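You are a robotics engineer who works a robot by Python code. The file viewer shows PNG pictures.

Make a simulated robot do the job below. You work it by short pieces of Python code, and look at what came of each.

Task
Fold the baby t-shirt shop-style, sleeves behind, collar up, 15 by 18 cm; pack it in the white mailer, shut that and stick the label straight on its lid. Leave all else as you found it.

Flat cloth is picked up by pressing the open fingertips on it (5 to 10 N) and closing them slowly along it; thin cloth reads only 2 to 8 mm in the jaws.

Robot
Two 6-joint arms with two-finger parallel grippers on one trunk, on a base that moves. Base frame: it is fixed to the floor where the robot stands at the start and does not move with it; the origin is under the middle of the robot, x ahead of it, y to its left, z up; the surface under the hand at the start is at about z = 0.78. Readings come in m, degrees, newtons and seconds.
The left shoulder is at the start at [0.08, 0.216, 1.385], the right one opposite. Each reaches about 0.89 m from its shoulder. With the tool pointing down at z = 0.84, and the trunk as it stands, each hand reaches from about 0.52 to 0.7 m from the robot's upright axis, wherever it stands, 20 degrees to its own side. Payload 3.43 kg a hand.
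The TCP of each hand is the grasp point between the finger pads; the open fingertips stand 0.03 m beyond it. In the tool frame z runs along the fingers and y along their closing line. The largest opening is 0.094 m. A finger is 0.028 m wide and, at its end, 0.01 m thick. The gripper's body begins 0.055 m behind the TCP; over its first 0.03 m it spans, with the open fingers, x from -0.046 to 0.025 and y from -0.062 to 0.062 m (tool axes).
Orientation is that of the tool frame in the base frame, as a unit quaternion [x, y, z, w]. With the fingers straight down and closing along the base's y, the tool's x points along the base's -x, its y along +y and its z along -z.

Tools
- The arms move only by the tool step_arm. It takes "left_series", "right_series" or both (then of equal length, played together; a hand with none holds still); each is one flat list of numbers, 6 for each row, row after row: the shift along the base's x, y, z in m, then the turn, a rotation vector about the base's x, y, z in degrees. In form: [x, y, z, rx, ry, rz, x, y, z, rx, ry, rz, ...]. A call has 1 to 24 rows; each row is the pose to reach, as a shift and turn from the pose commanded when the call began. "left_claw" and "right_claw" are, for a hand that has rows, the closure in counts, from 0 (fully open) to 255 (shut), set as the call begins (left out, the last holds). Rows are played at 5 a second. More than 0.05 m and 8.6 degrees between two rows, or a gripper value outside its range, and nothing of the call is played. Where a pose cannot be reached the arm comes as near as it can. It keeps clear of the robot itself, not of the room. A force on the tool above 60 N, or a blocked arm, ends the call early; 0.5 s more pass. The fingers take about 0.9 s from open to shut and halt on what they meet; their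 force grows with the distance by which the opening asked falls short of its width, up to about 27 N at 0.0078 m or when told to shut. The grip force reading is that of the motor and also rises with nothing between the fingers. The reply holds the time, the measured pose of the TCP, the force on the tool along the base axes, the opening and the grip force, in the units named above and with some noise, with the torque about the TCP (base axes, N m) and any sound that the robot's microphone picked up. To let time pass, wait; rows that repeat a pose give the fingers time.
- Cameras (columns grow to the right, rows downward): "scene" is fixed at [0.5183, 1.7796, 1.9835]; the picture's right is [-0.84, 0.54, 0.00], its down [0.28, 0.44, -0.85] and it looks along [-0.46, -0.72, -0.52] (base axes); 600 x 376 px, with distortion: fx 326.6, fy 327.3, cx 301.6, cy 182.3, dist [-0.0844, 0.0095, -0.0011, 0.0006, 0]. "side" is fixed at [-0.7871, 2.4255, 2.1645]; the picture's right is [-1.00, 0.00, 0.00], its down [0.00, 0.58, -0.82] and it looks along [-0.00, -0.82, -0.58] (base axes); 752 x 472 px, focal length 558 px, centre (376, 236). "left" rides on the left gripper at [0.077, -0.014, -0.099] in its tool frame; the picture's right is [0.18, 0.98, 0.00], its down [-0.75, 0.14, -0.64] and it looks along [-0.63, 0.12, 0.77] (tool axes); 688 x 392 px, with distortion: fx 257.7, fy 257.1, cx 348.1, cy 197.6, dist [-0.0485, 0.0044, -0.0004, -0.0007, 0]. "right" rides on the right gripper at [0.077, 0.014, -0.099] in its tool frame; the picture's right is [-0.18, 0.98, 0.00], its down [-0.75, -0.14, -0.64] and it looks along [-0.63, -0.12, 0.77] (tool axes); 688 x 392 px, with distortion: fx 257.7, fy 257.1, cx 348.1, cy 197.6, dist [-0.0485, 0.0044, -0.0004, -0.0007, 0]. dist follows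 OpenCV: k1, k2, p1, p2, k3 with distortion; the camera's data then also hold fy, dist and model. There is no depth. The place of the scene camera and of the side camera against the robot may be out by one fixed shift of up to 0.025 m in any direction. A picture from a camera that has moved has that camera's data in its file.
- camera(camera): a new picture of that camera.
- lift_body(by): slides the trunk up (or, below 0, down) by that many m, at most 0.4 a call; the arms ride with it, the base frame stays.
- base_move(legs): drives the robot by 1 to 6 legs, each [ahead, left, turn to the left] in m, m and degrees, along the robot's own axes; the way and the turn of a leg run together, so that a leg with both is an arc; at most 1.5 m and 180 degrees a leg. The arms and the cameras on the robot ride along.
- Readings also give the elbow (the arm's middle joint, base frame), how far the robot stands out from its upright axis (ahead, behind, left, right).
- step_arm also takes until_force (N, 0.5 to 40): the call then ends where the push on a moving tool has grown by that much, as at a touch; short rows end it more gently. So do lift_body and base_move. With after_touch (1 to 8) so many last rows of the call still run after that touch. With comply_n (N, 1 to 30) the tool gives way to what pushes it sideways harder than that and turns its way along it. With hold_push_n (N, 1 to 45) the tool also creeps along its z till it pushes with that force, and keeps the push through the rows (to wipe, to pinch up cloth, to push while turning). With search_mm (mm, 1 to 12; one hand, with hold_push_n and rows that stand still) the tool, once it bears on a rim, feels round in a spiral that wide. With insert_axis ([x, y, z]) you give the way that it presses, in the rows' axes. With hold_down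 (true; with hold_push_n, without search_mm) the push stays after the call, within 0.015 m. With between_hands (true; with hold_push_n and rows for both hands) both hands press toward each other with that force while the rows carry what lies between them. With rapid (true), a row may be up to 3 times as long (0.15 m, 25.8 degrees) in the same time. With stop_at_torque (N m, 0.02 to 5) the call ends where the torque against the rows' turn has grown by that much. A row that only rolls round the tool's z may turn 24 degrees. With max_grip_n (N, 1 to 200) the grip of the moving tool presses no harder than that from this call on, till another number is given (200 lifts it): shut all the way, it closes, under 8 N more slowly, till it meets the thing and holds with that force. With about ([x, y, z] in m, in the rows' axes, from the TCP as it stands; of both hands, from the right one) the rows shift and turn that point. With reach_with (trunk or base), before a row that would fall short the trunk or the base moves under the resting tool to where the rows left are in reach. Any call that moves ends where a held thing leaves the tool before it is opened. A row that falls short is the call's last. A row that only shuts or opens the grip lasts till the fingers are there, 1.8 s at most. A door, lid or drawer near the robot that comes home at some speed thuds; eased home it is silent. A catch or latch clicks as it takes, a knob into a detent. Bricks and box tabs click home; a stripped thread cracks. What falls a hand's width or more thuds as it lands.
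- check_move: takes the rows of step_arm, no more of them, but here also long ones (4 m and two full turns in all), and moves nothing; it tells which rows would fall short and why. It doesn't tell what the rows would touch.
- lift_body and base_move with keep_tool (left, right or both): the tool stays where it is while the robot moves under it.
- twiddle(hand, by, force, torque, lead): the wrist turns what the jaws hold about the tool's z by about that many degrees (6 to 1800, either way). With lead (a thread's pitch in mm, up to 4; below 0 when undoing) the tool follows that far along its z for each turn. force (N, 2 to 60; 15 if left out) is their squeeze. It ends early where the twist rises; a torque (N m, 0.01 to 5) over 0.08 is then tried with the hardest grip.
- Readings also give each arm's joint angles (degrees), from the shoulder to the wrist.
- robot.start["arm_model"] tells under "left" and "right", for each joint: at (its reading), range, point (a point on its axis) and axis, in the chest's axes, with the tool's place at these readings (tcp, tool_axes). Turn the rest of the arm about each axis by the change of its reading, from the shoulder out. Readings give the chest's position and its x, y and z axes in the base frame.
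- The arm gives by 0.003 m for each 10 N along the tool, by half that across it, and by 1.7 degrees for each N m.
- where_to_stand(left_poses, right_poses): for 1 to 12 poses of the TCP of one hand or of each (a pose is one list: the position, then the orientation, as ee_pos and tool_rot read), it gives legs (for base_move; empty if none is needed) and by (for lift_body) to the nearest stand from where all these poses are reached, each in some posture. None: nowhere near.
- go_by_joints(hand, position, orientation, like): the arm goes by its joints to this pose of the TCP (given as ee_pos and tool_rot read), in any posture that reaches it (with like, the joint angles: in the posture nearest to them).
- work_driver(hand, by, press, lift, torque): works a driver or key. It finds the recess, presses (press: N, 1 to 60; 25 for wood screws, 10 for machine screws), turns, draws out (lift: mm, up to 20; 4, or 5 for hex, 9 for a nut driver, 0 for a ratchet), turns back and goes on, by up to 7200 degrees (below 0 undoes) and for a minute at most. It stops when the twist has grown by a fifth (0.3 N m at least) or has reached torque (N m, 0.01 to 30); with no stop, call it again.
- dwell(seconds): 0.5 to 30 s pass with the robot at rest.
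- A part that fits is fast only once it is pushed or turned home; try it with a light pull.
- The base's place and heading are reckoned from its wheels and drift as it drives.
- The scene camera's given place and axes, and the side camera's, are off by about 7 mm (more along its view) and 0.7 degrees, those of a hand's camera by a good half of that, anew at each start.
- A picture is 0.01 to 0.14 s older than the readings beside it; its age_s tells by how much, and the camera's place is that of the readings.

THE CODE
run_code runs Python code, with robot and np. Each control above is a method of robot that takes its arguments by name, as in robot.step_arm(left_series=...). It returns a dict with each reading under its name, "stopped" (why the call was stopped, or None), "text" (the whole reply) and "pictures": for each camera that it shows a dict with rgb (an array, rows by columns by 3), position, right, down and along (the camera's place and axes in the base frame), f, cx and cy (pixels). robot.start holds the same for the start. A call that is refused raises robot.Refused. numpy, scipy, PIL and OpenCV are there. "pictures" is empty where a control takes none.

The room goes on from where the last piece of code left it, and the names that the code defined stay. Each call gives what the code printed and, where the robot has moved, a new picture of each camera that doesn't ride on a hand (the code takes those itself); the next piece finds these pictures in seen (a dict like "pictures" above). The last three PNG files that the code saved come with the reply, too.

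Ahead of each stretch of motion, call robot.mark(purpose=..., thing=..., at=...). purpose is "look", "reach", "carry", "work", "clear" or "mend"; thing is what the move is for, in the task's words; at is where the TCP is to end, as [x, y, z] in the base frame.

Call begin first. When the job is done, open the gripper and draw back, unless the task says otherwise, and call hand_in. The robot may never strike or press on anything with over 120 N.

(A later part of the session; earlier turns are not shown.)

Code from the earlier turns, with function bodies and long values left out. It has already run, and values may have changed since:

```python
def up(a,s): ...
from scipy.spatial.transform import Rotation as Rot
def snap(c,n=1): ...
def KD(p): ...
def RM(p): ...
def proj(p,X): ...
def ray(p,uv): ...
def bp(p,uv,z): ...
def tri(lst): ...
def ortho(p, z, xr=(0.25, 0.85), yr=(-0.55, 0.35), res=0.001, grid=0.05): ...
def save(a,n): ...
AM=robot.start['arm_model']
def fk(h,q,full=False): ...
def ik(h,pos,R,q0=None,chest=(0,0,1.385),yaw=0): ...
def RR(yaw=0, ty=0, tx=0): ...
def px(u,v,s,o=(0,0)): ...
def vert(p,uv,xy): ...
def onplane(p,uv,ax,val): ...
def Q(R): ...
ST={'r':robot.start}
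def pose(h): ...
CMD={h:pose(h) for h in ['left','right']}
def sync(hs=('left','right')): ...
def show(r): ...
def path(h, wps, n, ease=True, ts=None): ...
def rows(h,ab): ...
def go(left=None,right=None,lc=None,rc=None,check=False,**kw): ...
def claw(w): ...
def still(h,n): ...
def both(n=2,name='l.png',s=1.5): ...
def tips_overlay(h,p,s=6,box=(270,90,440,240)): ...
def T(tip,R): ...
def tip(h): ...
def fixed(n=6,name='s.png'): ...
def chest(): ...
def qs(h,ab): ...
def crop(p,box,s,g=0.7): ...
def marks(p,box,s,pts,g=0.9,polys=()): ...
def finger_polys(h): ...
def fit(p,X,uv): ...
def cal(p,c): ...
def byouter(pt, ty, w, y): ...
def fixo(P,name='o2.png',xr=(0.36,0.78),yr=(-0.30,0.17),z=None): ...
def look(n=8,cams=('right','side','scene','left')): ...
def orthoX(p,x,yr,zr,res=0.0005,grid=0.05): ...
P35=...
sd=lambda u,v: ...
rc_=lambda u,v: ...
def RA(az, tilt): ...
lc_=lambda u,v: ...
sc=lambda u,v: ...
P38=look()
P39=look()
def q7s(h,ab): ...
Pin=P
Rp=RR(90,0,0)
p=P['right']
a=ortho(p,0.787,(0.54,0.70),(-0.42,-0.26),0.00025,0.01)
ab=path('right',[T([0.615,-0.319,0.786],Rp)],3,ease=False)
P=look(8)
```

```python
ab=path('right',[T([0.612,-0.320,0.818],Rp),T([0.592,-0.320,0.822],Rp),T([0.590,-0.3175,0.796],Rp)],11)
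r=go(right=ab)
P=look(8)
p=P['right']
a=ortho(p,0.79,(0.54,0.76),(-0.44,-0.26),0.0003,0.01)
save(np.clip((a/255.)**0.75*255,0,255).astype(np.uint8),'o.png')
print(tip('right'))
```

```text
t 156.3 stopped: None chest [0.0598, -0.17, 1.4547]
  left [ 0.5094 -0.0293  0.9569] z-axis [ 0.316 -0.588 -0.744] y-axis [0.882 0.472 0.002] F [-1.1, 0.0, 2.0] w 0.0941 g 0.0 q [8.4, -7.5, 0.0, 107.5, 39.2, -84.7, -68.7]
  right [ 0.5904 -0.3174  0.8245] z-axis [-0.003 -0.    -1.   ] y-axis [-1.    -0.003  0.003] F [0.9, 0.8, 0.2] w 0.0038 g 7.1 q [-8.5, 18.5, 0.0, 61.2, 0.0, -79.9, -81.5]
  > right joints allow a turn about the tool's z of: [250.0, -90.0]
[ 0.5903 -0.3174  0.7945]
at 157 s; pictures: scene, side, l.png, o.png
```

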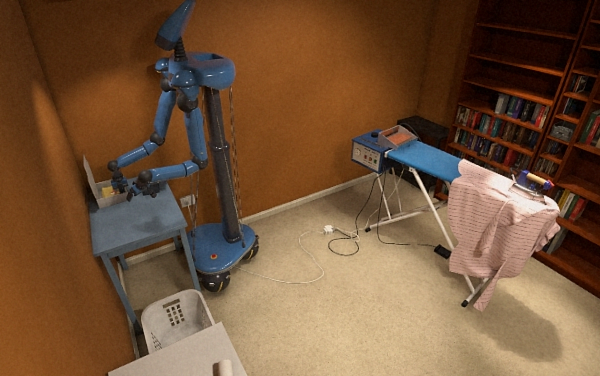

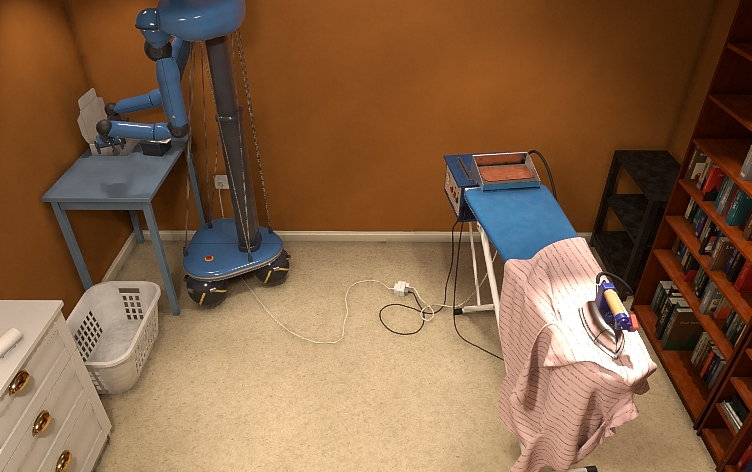

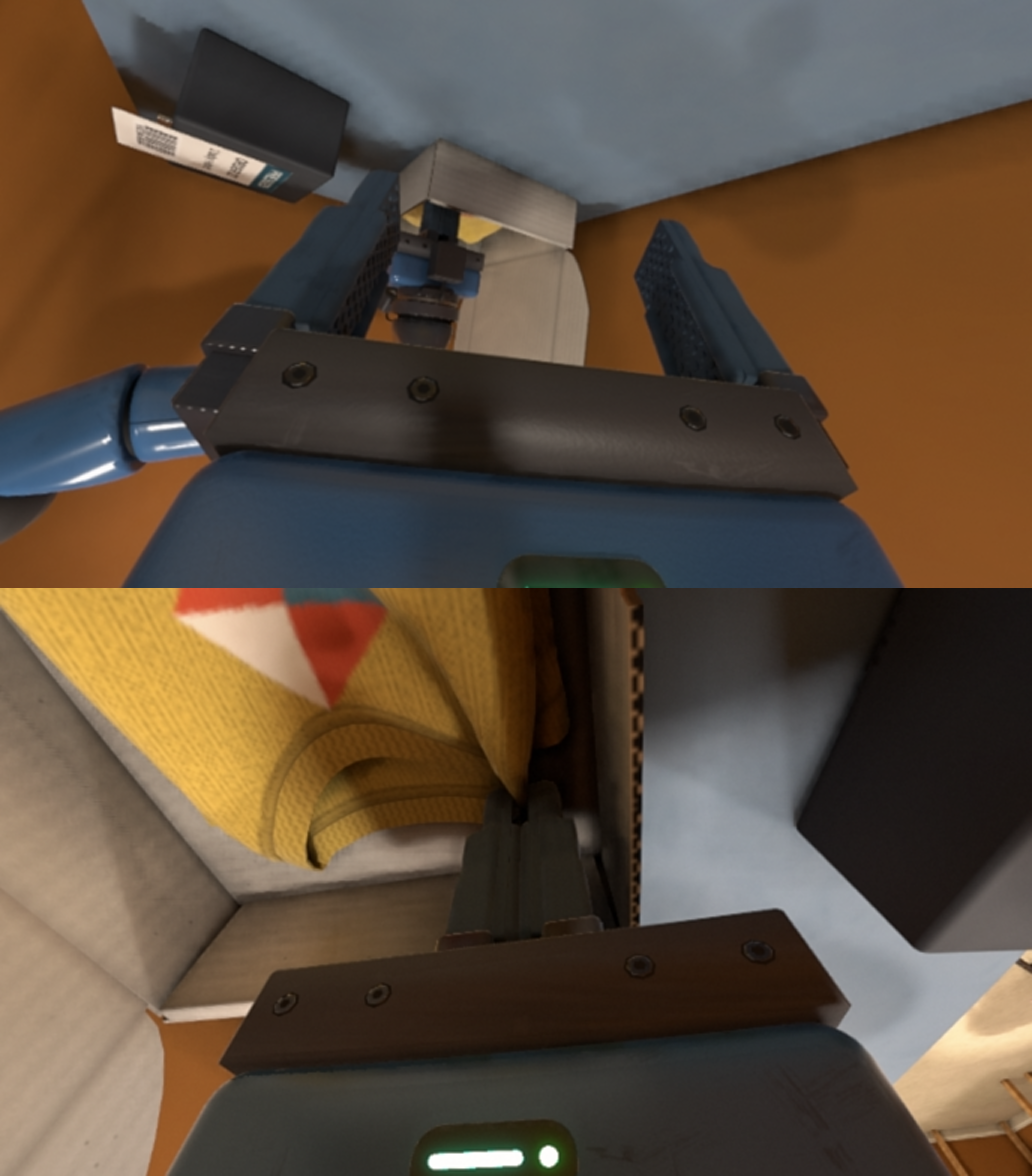

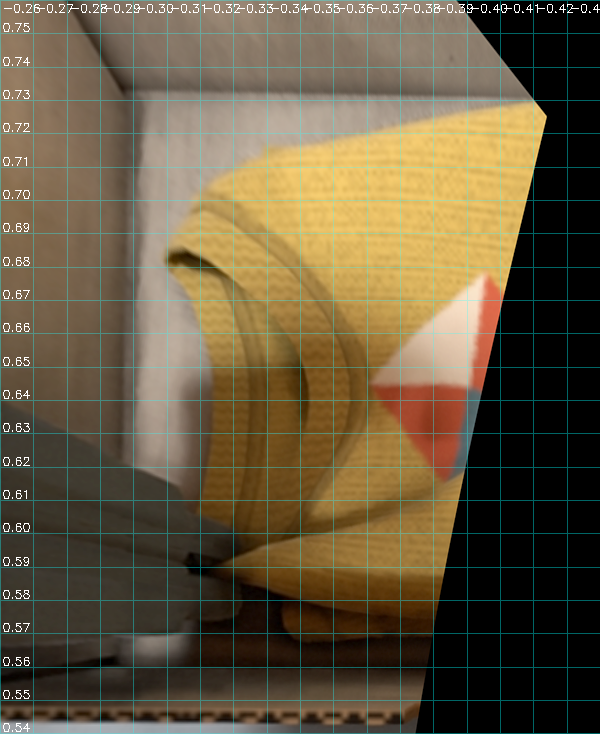

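```python
robot.mark(purpose='clear',thing='baby t-shirt',at=[0.64,-0.41,0.91])
ab=still('right',3)+path('right',[T([0.590,-0.3175,0.835],Rp)],3)
r=go(right=ab,rc=claw(0.018))
ab=path('right',[T([0.605,-0.34,0.865],RR(90,-3,-1)),T([0.645,-0.42,0.885],RR(90,-8,-3))],9)
print(qs('right',ab))
r=go(right=ab,rc=0)
P=look(8); Pin2=P
p=P['right']
a=ortho(p,0.795,(0.52,0.78),(-0.54,-0.25),0.0004,0.02)
save(np.clip((a/255.)**0.75*255,0,255).astype(np.uint8),'o.png')
save(crop(snap('left',16),(255,115,355,185),12)[::-1,::-1],'c.png')
```

```text
t 158.8 stopped: None chest [0.0595, -0.17, 1.4547]
  left [ 0.5093 -0.0292  0.957 ] z-axis [ 0.316 -0.588 -0.744] y-axis [0.882 0.472 0.002] F [-1.1, 0.0, 2.0] w 0.0941 g 0.0 q [8.4, -7.5, 0.0, 107.5, 39.2, -84.7, -68.7]
  right [ 0.59   -0.3176  0.8638] z-axis [ 0. -0. -1.] y-axis [-1.    -0.003  0.   ] F [0.2, 1.8, -1.2] w 0.0179 g 0.0 q [-8.5, 16.7, 0.0, 71.1, 0.0, -87.8, -81.5]
  > right joints allow a turn about the tool's z of: [250.0, -90.0]
[(-89, 73, 0.0), (-90, 75, 0.0), (-91, 77, 0.0), (-91, 78, 0.0), (-90, 78, 0.0), (-90, 78, 0.0), (-89, 78, 0.0), (-88, 77, 0.0), (-87, 76, 0.0)]
t 161.1 stopped: None chest [0.0596, -0.1701, 1.4547]
  left [ 0.5093 -0.0293  0.957 ] z-axis [ 0.316 -0.588 -0.744] y-axis [0.882 0.472 0.002] F [-1.2, 0.0, 2.0] w 0.0941 g 0.0 q [8.4, -7.5, 0.0, 107.5, 39.2, -84.7, -68.7]
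  right [ 0.6405 -0.419   0.9126] z-axis [ 0.137 -0.044 -0.99 ] y-axis [-0.991 -0.006 -0.137] F [1.4, 0.5, 0.2] w 0.0941 g 0.1 q [3.1, 19.1, 0.0, 76.0, -2.1, -87.1, -93.2]
  > right joints allow a turn about the tool's z of: [260.0, -80.0]
at 161 s; pictures: scene, side, l.png, o.png, c.png
```

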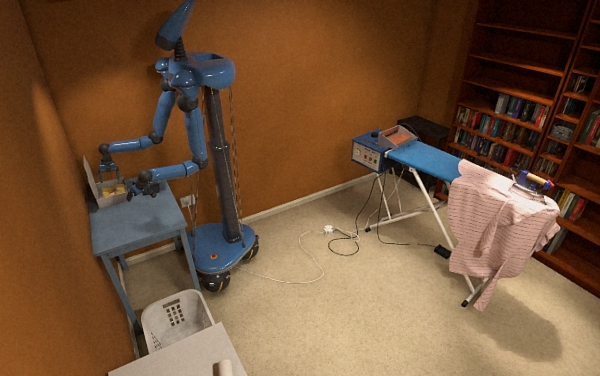

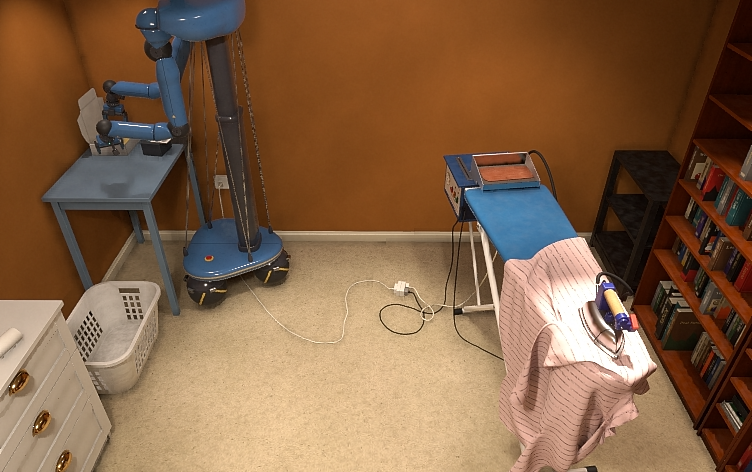

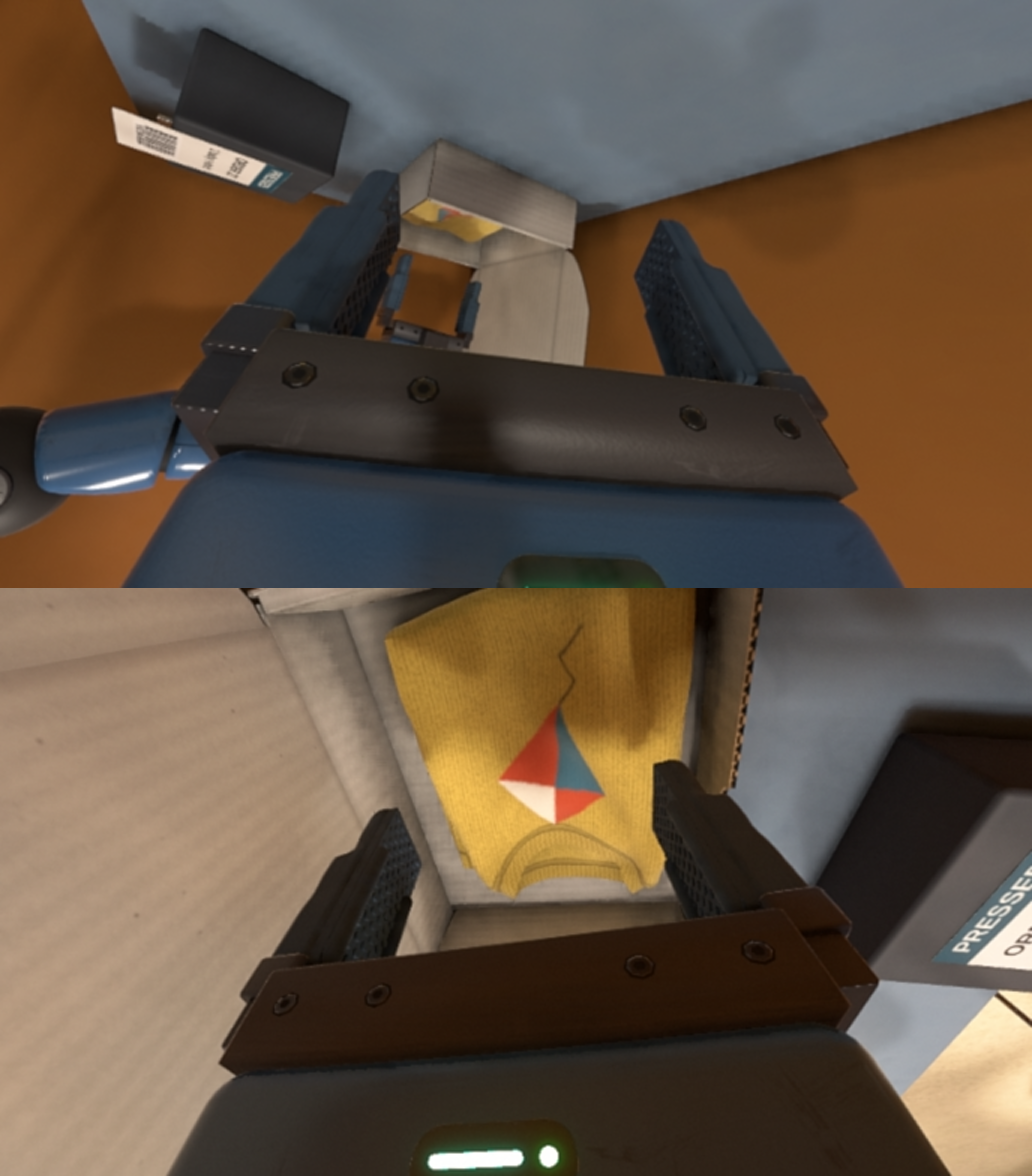

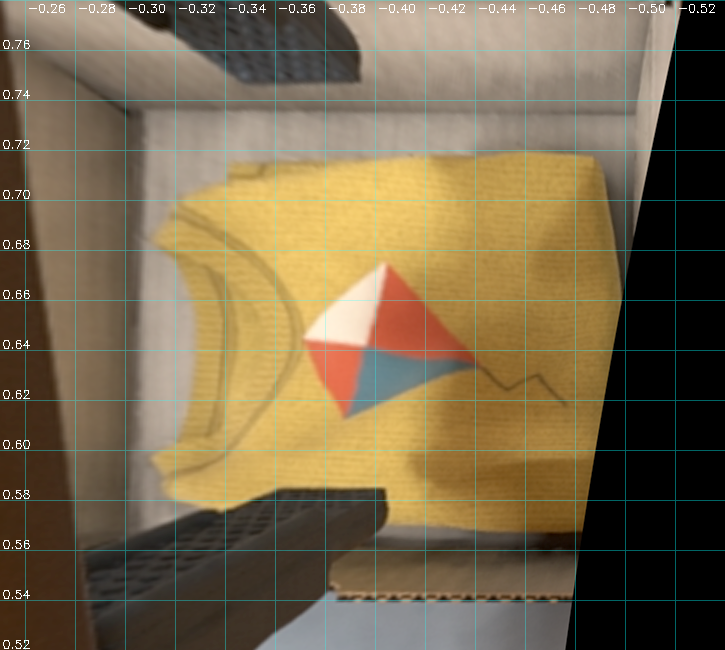

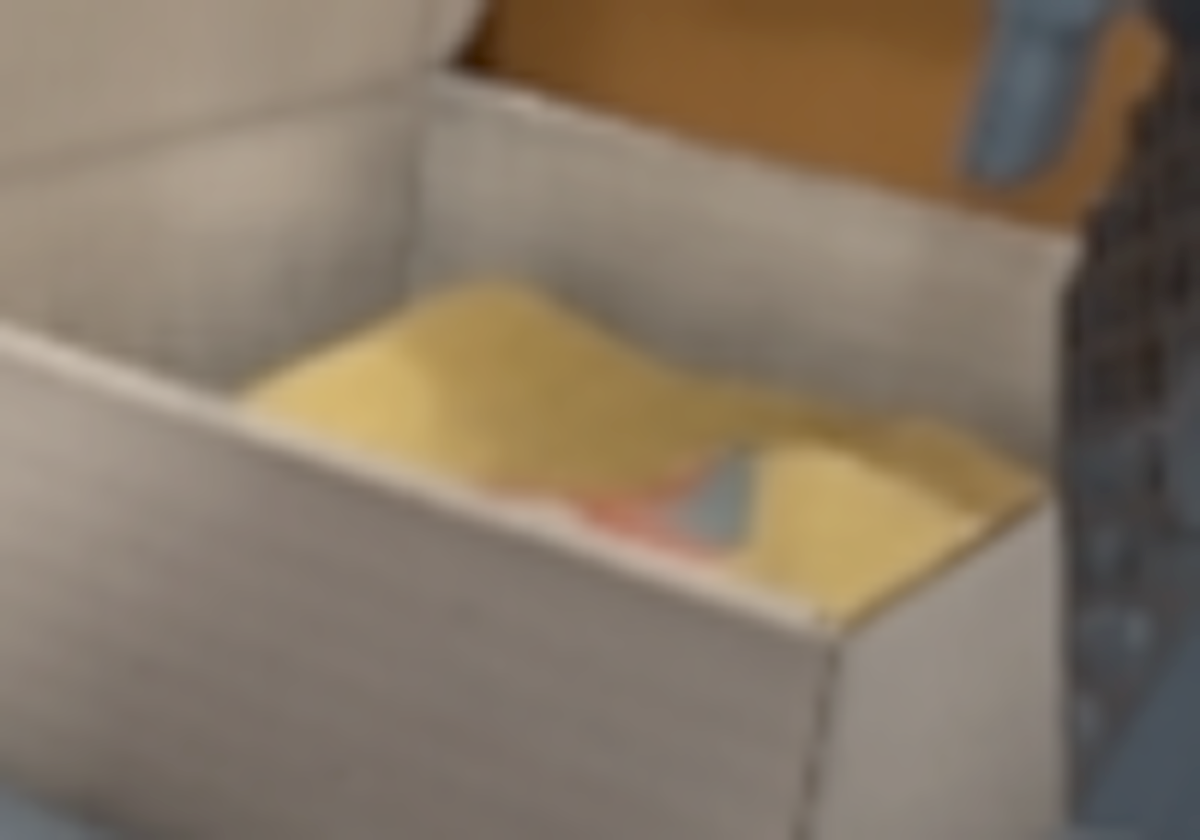

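```python
Rp=RR(90,0,-2)
ab=path('right',[T([0.648,-0.422,0.845],RR(90,-3,-2)),T([0.650,-0.422,0.812],Rp)],5)
robot.mark(purpose='work',thing='folded baby t-shirt (pat flat)',at=[0.65,-0.422,0.826])
r=go(right=ab,rc=claw(0.070))
r=go(right=path('right',[T([0.650,-0.422,0.794],Rp)],4,ease=False),until_force=5)
print(tip('right'))
```

```text
t 162.5 stopped: None chest [0.0598, -0.1701, 1.4547]
  left [ 0.5094 -0.0293  0.9569] z-axis [ 0.316 -0.588 -0.744] y-axis [0.882 0.472 0.002] F [-1.1, 0.0, 2.1] w 0.0941 g 0.0 q [8.4, -7.5, 0.0, 107.5, 39.2, -84.7, -68.7]
  right [ 0.6498 -0.4211  0.8399] z-axis [-0.    -0.031 -1.   ] y-axis [-1.     0.003 -0.   ] F [0.7, -0.8, 1.2] w 0.076 g 0.0 q [3.4, 29.7, 0.0, 46.2, -1.9, -75.9, -92.7]
  > right joints allow a turn about the tool's z of: [260.0, -80.0]
t 164.0 stopped: stopped in row 4 (right hand): the force on the tool changed by as much as was asked; the commanded pose now lies on the row's line, as far along as the tool got chest [0.0594, -0.1699, 1.4547]
  left [ 0.5092 -0.0293  0.9569] z-axis [ 0.316 -0.588 -0.744] y-axis [0.882 0.472 0.002] F [-1.1, 0.0, 2.0] w 0.0941 g 0.0 q [8.4, -7.5, 0.0, 107.5, 39.2, -84.7, -68.7]
  right [ 0.6506 -0.4206  0.8265] z-axis [-0.004 -0.03  -1.   ] y-axis [-1.     0.003  0.004] F [-0.5, 0.4, 4.3] w 0.0702 g 0.4 q [3.3, 31.9, 0.0, 39.8, -1.8, -71.9, -92.5]
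  > right joints allow a turn about the tool's z of: [260.0, -80.0]
  > stopped in row 4 (right hand): the force on the tool changed by as much as was asked; the commanded pose now lies on the row's line, as far along as the tool got
  (sync right )
[ 0.6505 -0.4215  0.7965]
at 164 s; pictures: scene, side
```

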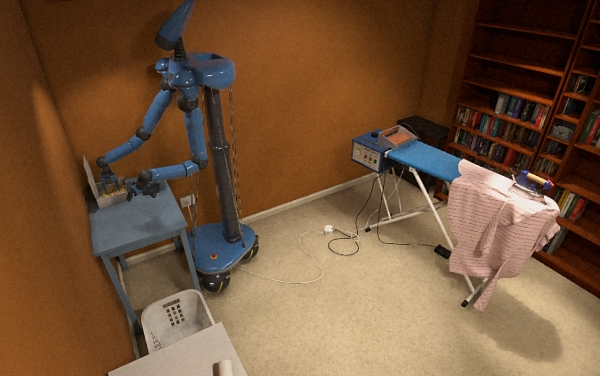

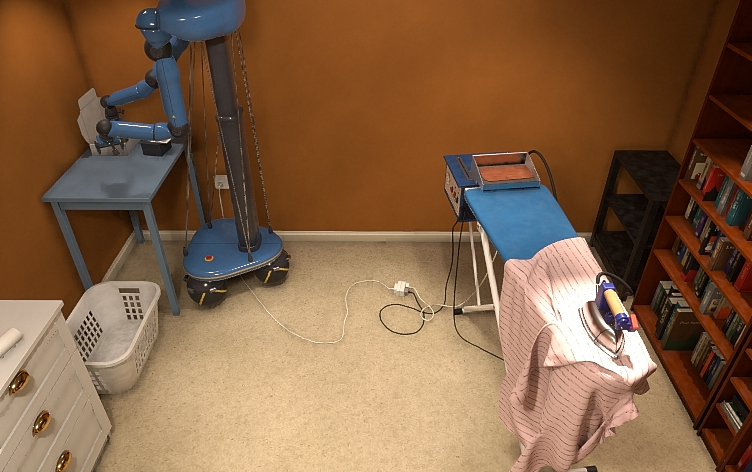

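```python
Sx=cal(snap('side',24),'side')
ims=[]
for k in ['P0','P1','P12','P35','P36','P37','P38','P39']:
    d=globals()[k]
    for c in ('left','right'):
        if c not in d: continue
        p=d[c]; X=np.array([0.742,-0.394,0.98]); v=X-np.array(p['position'])
        if v@np.array(p['along'])<0.05: continue
        u=proj(p,X[None])[0]
        print(k,c,u.round(),np.round(p['position'],3))
```

```text
P0 left [  6. 364.] [ 0.379 -0.086  1.058]
P0 right [461. 469.] [ 0.344 -0.44   0.991]
P1 left [160. 430.] [ 0.345 -0.01   1.03 ]
P1 right [152. 412.] [ 0.345 -0.367  1.011]
P12 left [609. 531.] [0.628 0.062 0.939]
P12 right [-10000. -10000.] [ 0.346 -0.302  0.917]
P35 left [233. 439.] [0.395 0.16  1.042]
P35 right [139. 315.] [ 0.511 -0.121  1.084]
P36 right [139. 315.] [ 0.511 -0.121  1.083]
P37 left [303. 259.] [0.413 0.157 0.958]
P37 right [139. 315.] [ 0.511 -0.121  1.083]
P38 left [303. 259.] [0.413 0.157 0.958]
P39 left [334. 235.] [0.439 0.073 0.98 ]
at 164 s; pictures: none, as the robot has not moved
```

```python
def g(a,gm=0.75): return np.clip((a/255.)**gm*255,0,255).astype(np.uint8)
ims=[]
for p in [Sx,P35['right'],P38['left'],P39['left'],Pin['right'],P['left']]:
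    ims.append(g(orthoX(p,0.742,(-0.60,-0.20),(0.77,1.12),0.0006,0.02)))
save(np.vstack([np.hstack(ims[:3]),np.hstack(ims[3:])]),'c.png')
for h in ('left','right'):
    q=np.array(ST['r'][h+'_joint angles']); _,_,pts=fk(h,q,True); print(h,(np.array(pts)+chest()).round(3), AM[h]['range'])
```

```text
left [[0.139 0.046 1.557]
 [0.139 0.046 1.455]
 [0.125 0.044 1.347]
 [0.129 0.044 1.091]
 [0.234 0.06  1.072]
 [0.444 0.091 1.109]
 [0.466 0.05  1.057]] [[-107.0, 107.0], [-66.0, 124.0], [0.0, 0.0], [2.0, 147.0], [-164.0, 164.0], [-115.0, 115.0], [-172.0, 172.0]]
right [[ 0.139 -0.385  1.557]
 [ 0.139 -0.385  1.455]
 [ 0.197 -0.389  1.363]
 [ 0.362 -0.398  1.167]
 [ 0.446 -0.403  1.1  ]
 [ 0.651 -0.415  1.032]
 [ 0.651 -0.417  0.962]] [[-107.0, 107.0], [-66.0, 124.0], [0.0, 0.0], [2.0, 147.0], [-164.0, 164.0], [-115.0, 115.0], [-172.0, 172.0]]
at 164 s; pictures: none, as the robot has not moved
```

```python
save(np.hstack(ims[:2]),'a.png'); save(np.hstack(ims[2:4]),'b.png'); save(np.hstack(ims[4:]),'c.png')
print(ims[0].shape)
```

```text
(584, 667, 3)
at 164 s; pictures: a.png, b.png, c.png
```

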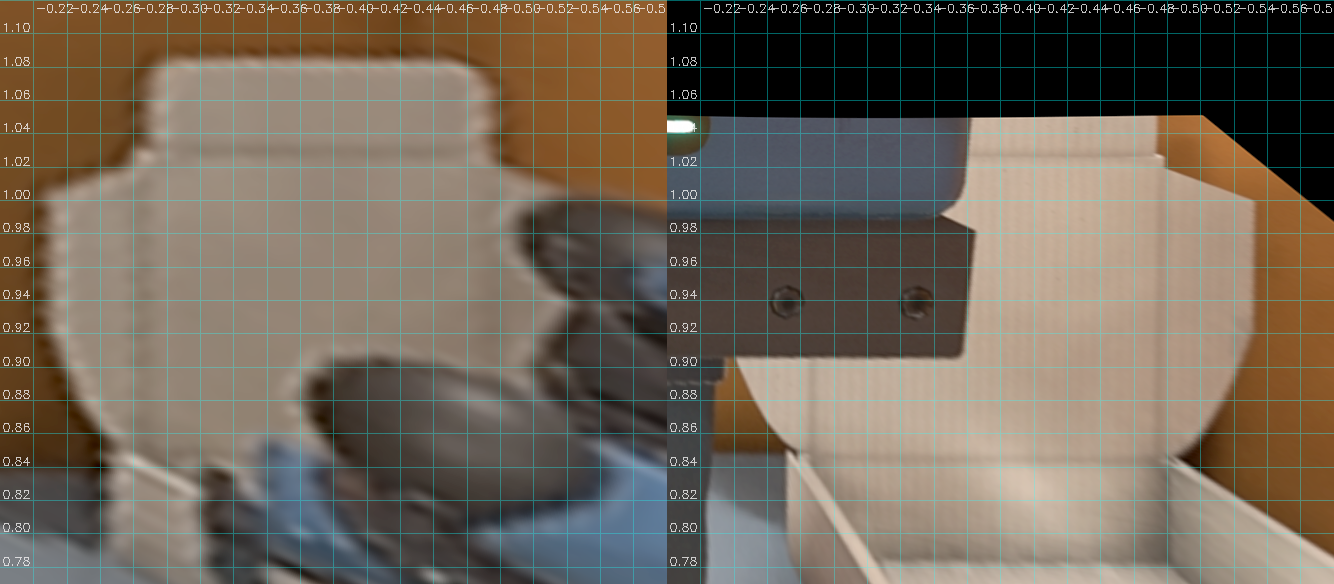

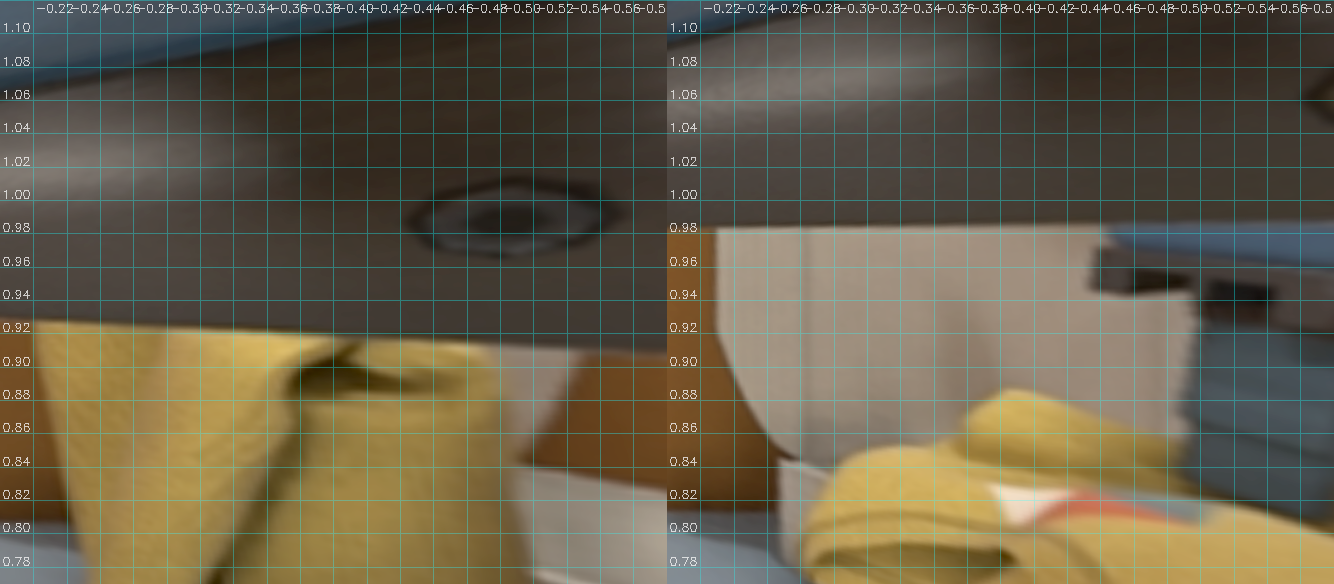

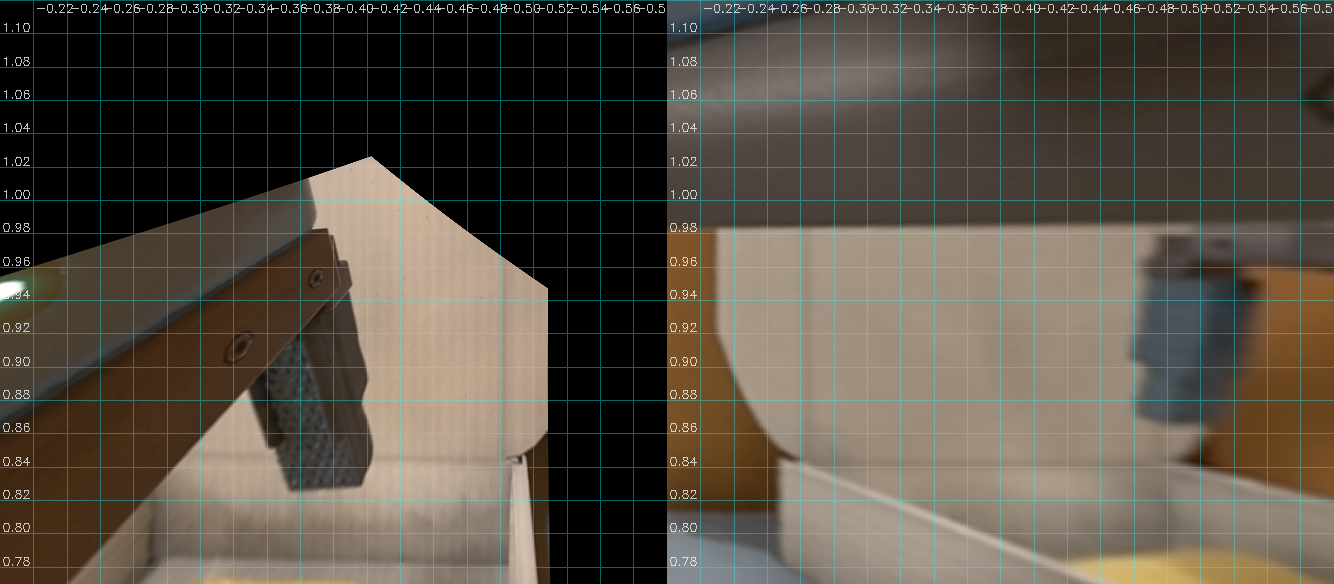

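```python
HX,HZ=0.743,0.845; YL,YR=-0.288,-0.501
def lidR(th): return Rot.from_euler('y',-(90-th),degrees=True).as_matrix()   # turns the upright lid down toward the robot
def fork(h,phi,th=90,w=None,s=0.143,tilt=None,extra=0.0,off=0.0):
    # pose of the hand forking the side flap; phi flap angle, extra = hand's lead in yaw
    if h=='left':
        w=0.034 if w is None else w; tilt=22 if tilt is None else tilt
        Rz=Rot.from_euler('z',phi,degrees=True).as_matrix(); p=Rz@np.array([off,w,s])
        R=Rot.from_euler('z',phi+extra,degrees=True).as_matrix()@RA(-90,tilt); y=YL
    else:
        w=0.032 if w is None else w; tilt=0 if tilt is None else tilt
        Rz=Rot.from_euler('z',-phi,degrees=True).as_matrix(); p=Rz@np.array([off,-w,s])
        R=Rot.from_euler('z',-phi-extra,degrees=True).as_matrix()@RA(-90,tilt); y=YR
    L=lidR(th); return T(np.array([HX,y,HZ])+L@p,L@R)
print(lidR(60)@np.array([0,0,1]))
def qq(h,ab,ch,q0=None):
    q=np.array(ST['r'][h+'_joint angles'] if q0 is None else q0,float); o=[]
    for p,R in ab:
        q,e=ik(h,p,R,q,ch); o.append((int(q[3]),int(q[4]),int(q[5]),int(q[6]),round(e,1)))
    return o
for dz in (0,-0.05,-0.1,-0.15):
    ch=np.array(chest())+[0,0,dz]; print(dz)
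    for h in ('left','right'):
        q0=None if h=='left' else [14,40,0,50,0,-100,76]
        ab=[fork(h,0,s=0.18),fork(h,0),fork(h,45),fork(h,80),fork(h,95),fork(h,100),fork(h,100,70),fork(h,100,50),fork(h,100,35)]
        print(' ',h,qq(h,ab,ch,q0))
```

```text
[-0.5    0.     0.866]
0
  left [(32, 20, -81, -72, 0.0), (12, 22, -68, -77, 2.0), (2, 9, -56, -24, 43.6), (2, -11, -57, 29, 41.9), (2, -17, -59, 49, 29.3), (2, -19, -59, 55, 24.0), (2, -49, -56, 88, 65.6), (2, -86, -59, 128, 54.4), (2, -103, -63, 147, 16.1)]
  right [(47, 0, -98, 76, 0.0), (40, 0, -91, 76, 0.0), (53, 0, -97, 121, 0.0), (58, 0, -99, 158, 0.0), (59, 0, -100, 171, 6.0), (59, 1, -100, 171, 23.1), (90, 6, -89, 171, 14.5), (100, 13, -62, 169, 0.0), (95, 29, -37, 152, 0.0)]
-0.05
  left [(42, 20, -90, -68, 0.0), (35, 20, -84, -71, 0.0), (67, 7, -86, -18, 0.0), (66, -8, -86, 21, 0.0), (60, -14, -86, 39, 0.0), (57, -15, -86, 44, 0.0), (78, -31, -76, 54, 0.0), (77, -55, -62, 76, 0.0), (61, -82, -58, 106, 0.0)]
  right [(54, 0, -106, 76, 0.0), (49, 0, -100, 76, 0.0), (60, 0, -105, 121, 0.0), (65, 0, -107, 158, 0.0), (66, 0, -108, 171, 6.0), (66, 0, -108, 171, 23.4), (96, 6, -97, 171, 17.5), (108, 12, -71, 171, 0.0), (105, 25, -45, 158, 0.0)]
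-0.1
  left [(49, 20, -98, -66, 0.0), (44, 20, -92, -68, 0.0), (72, 7, -93, -17, 0.0), (71, -8, -93, 20, 0.0), (65, -14, -93, 37, 0.0), (63, -15, -94, 42, 0.0), (84, -30, -83, 49, 0.0), (86, -52, -67, 68, 0.0), (74, -76, -59, 94, 0.0)]
  right [(58, 0, -112, 76, 0.0), (55, 0, -107, 76, 0.0), (65, 0, -112, 121, 0.0), (70, 0, -114, 158, 0.0), (70, 0, -114, 171, 6.0), (70, 0, -114, 171, 23.3), (101, 5, -105, 171, 20.3), (115, 12, -80, 171, 5.0), (113, 22, -53, 163, 0.0)]
-0.15
  left [(52, 21, -103, -63, 0.0), (50, 21, -99, -65, 0.0), (75, 7, -99, -16, 0.0), (75, -8, -100, 19, 0.0), (69, -14, -100, 35, 0.0), (67, -15, -100, 41, 0.0), (89, -30, -90, 46, 0.0), (93, -49, -72, 61, 0.0), (84, -71, -62, 84, 0.0)]
  right [(56, 0, -114, 76, 14.0), (59, 0, -114, 76, 0.0), (66, 0, -114, 121, 16.8), (70, 0, -114, 158, 25.9), (71, 0, -114, 171, 27.9), (71, -1, -114, 171, 35.9), (105, 4, -113, 171, 22.8), (120, 13, -88, 171, 10.9), (121, 20, -62, 167, 0.0)]
at 164 s; pictures: none, as the robot has not moved
```

```python
UPZ=np.array([0,0,0.05])
Rg=fork('right',0,s=0.18); Lg=fork('left',0,s=0.18)
Rg=(Rg[0]+UPZ,Rg[1]); Lg=(Lg[0]+UPZ,Lg[1])
abR=path('right',[T([0.650,-0.422,0.85],RR(86,-3,-2)),T([0.655,-0.43,0.92],RR(45,-10,0)),T([0.67,-0.445,0.975],RR(0,-14,0))],14)
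abL=path('left',[T([0.60,-0.13,1.01],RA(-72,36))],14)
print(qq('right',abR,chest())); print(qq('left',abL,chest()))
robot.mark(purpose='reach',thing='side flaps of the mailer lid',at=list((Rg[0]-UPZ).round(3)))
r=go(left=abL,right=abR)
P=look(8); Pin3=P
a=ortho(P['right'],0.795,(0.52,0.78),(-0.54,-0.25),0.0004,0.02)
save(g(a),'o.png')
```

```text
[(49, -1, -77, -91, 0.0), (58, -1, -81, -89, 0.0), (64, -1, -84, -85, 0.0), (69, 0, -87, -78, 0.0), (72, 0, -88, -71, 0.0), (76, 0, -89, -63, 0.0), (79, 0, -90, -54, 0.0), (82, 1, -91, -45, 0.0), (84, 1, -93, -37, 0.0), (85, 1, -94, -29, 0.0), (86, 1, -94, -22, 0.0), (87, 1, -95, -16, 0.0), (88, 1, -95, -10, 0.0), (88, 1, -95, -6, 0.0)]
[(107, 38, -85, -67, 0.0), (107, 38, -86, -66, 0.0), (107, 37, -86, -65, 0.0), (107, 37, -87, -64, 0.0), (107, 36, -88, -63, 0.0), (106, 36, -89, -62, 0.0), (106, 35, -90, -61, 0.0), (105, 34, -91, -60, 0.0), (104, 34, -92, -59, 0.0), (103, 33, -93, -58, 0.0), (102, 33, -94, -58, 0.0), (102, 33, -94, -58, 0.0), (101, 32, -95, -57, 0.0), (100, 32, -95, -57, 0.0)]
Traceback (most recent call last):
  File "code84", line 8, in <module>
    r=go(left=abL,right=abR)
  File "code7", line 41, in go
    r=robot.step_arm(**a,**kw); show(r)
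Refused: row 6 steps farther than a row can; nothing moved
at 164 s; pictures: scene, side
```

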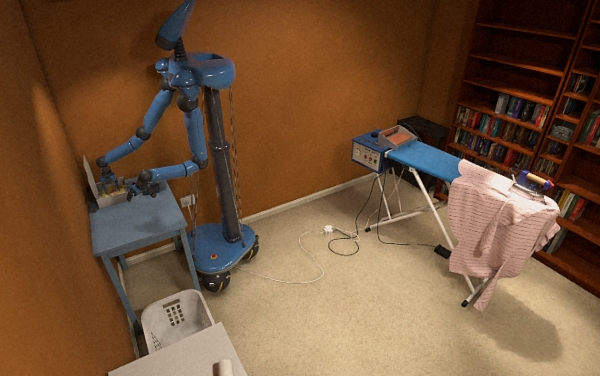

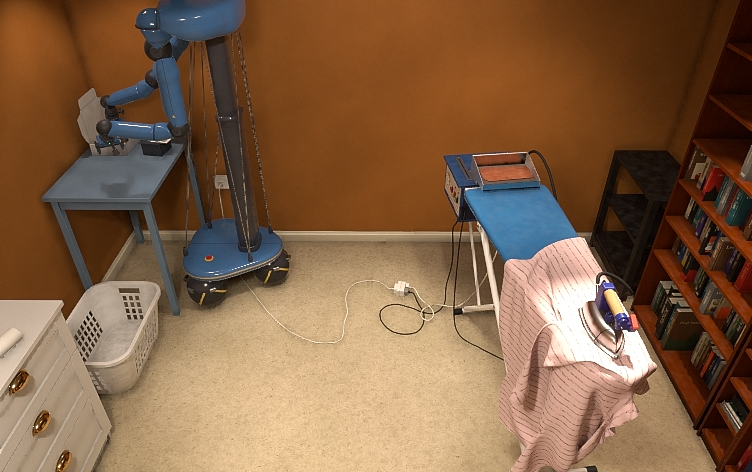

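```python
def mx(h,ab):
    pr=CMD[h]; a=b=0
    for p,R in ab:
        a=max(a,np.linalg.norm(p-pr[0])); b=max(b,np.degrees(Rot.from_matrix(R@pr[1].T).magnitude())); pr=(p,R)
    return round(a,3),round(b,1)
def both(wl,wr,n0=6):
    for n in range(n0,25):
        L=path('left',wl,n) if wl else None; R=path('right',wr,n) if wr else None
        if all(x is None or (mx(h,x)[0]<0.045 and mx(h,x)[1]<8.4) for h,x in (('left',L),('right',R))): return L,R
    raise ValueError('too long')
abL,abR=both([T([0.60,-0.13,1.01],RA(-72,36))],[T([0.650,-0.422,0.85],RR(86,-3,-2)),T([0.655,-0.43,0.92],RR(45,-10,0)),T([0.67,-0.445,0.975],RR(0,-14,0))],12)
print(len(abR))
r=go(left=abL,right=abR)
P=look(8); Pin3=P
a=ortho(P['right'],0.795,(0.52,0.78),(-0.54,-0.25),0.0004,0.02)
save(g(a),'o.png')
```

```text
16
t 167.7 stopped: None chest [0.0599, -0.1703, 1.4547]
  left [ 0.5944 -0.1128  1.0312] z-axis [ 0.183 -0.559 -0.809] y-axis [ 0.949  0.316 -0.003] F [-1.4, 1.2, 2.2] w 0.0941 g 0.0 q [-6.1, 12.2, 0.0, 100.6, 32.6, -95.3, -57.4]
  right [ 0.6622 -0.4456  1.0034] z-axis [ 0.238 -0.006 -0.971] y-axis [ 0.001  1.    -0.006] F [-0.4, 0.8, -0.9] w 0.0701 g 0.0 q [7.2, 21.2, 0.0, 88.6, 1.3, -96.0, -6.7]
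  > left joints allow a turn about the tool's z of: [110.0, -230.0]
  > right joints allow a turn about the tool's z of: [170.0, -160.0]
at 168 s; pictures: scene, side, l.png, o.png
```

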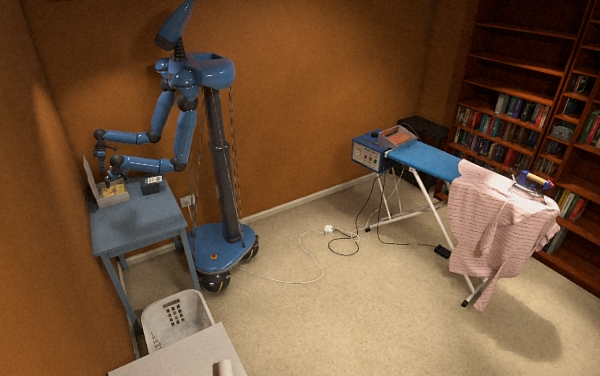

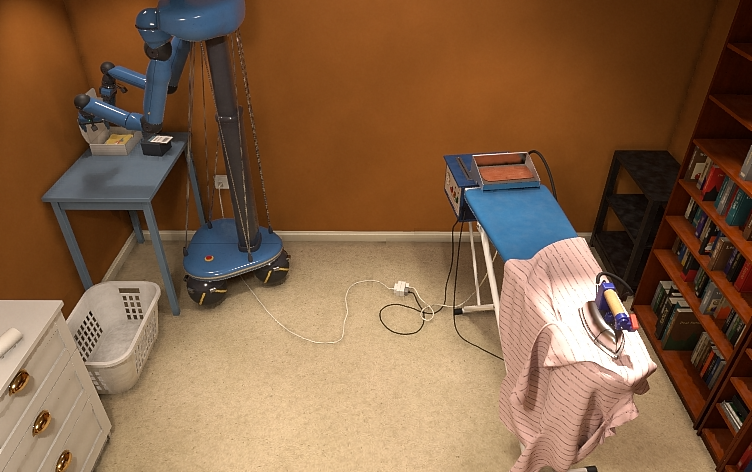

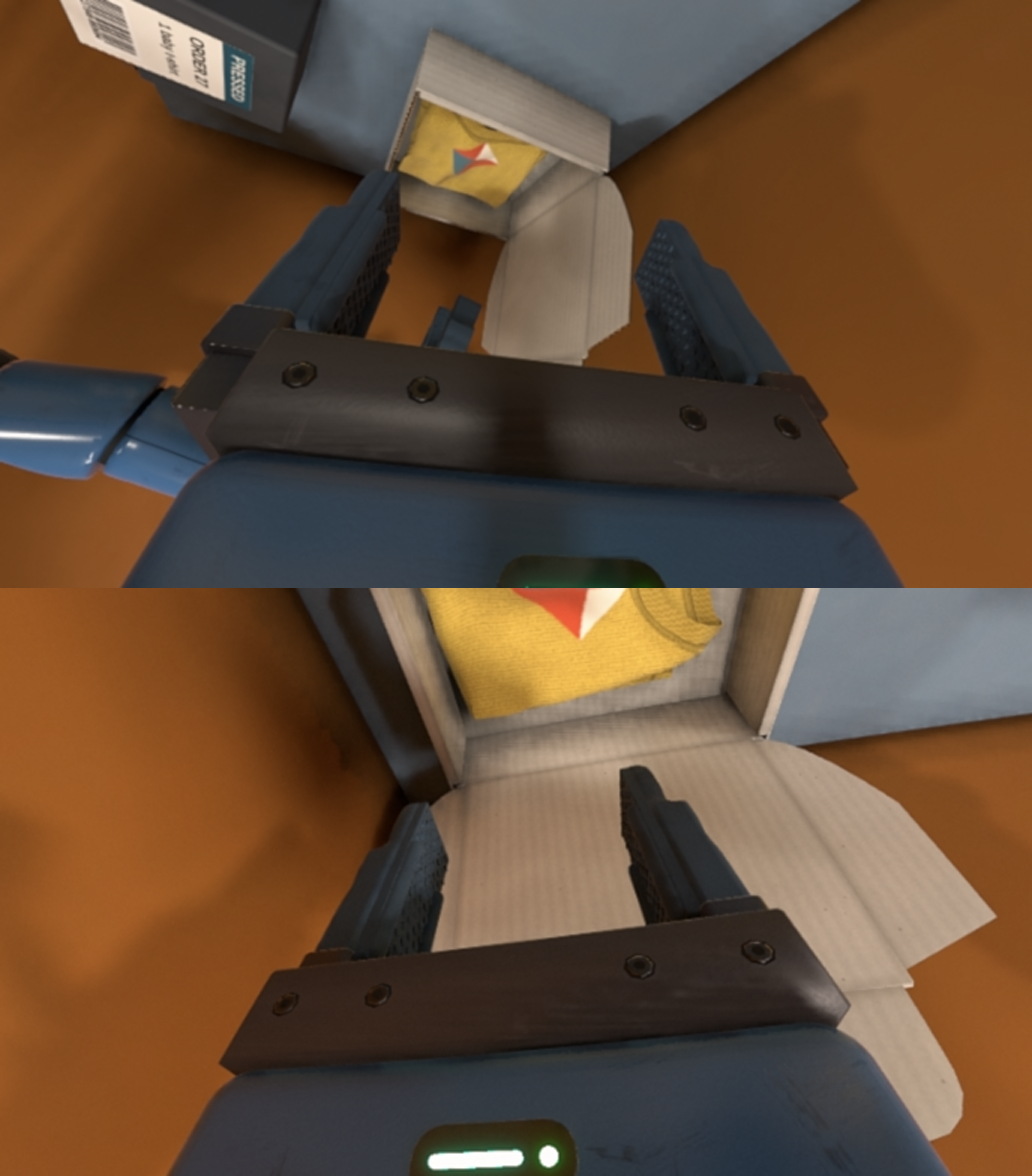

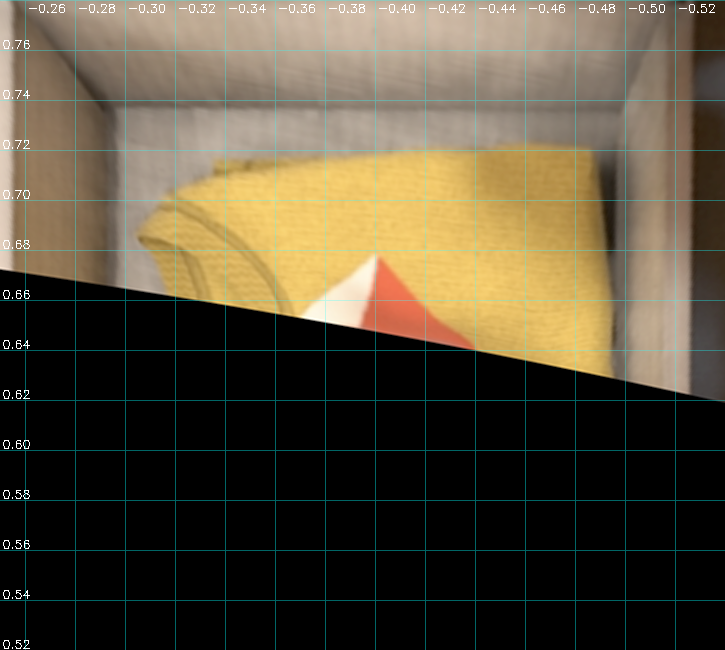

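```python
pl,pr=P['left'],P['right']
save(np.hstack([crop(pl,(300,90,440,250),6),crop(pr,(480,80,688,300),960/220)[:960]]),'c.png')
save(np.hstack([g(orthoX(p,0.742,(-0.58,-0.20),(0.80,1.11),0.0005,0.02)) for p in (pl,pr)]),'o.png')
```

```text
at 168 s; pictures: c.png, o.png
```

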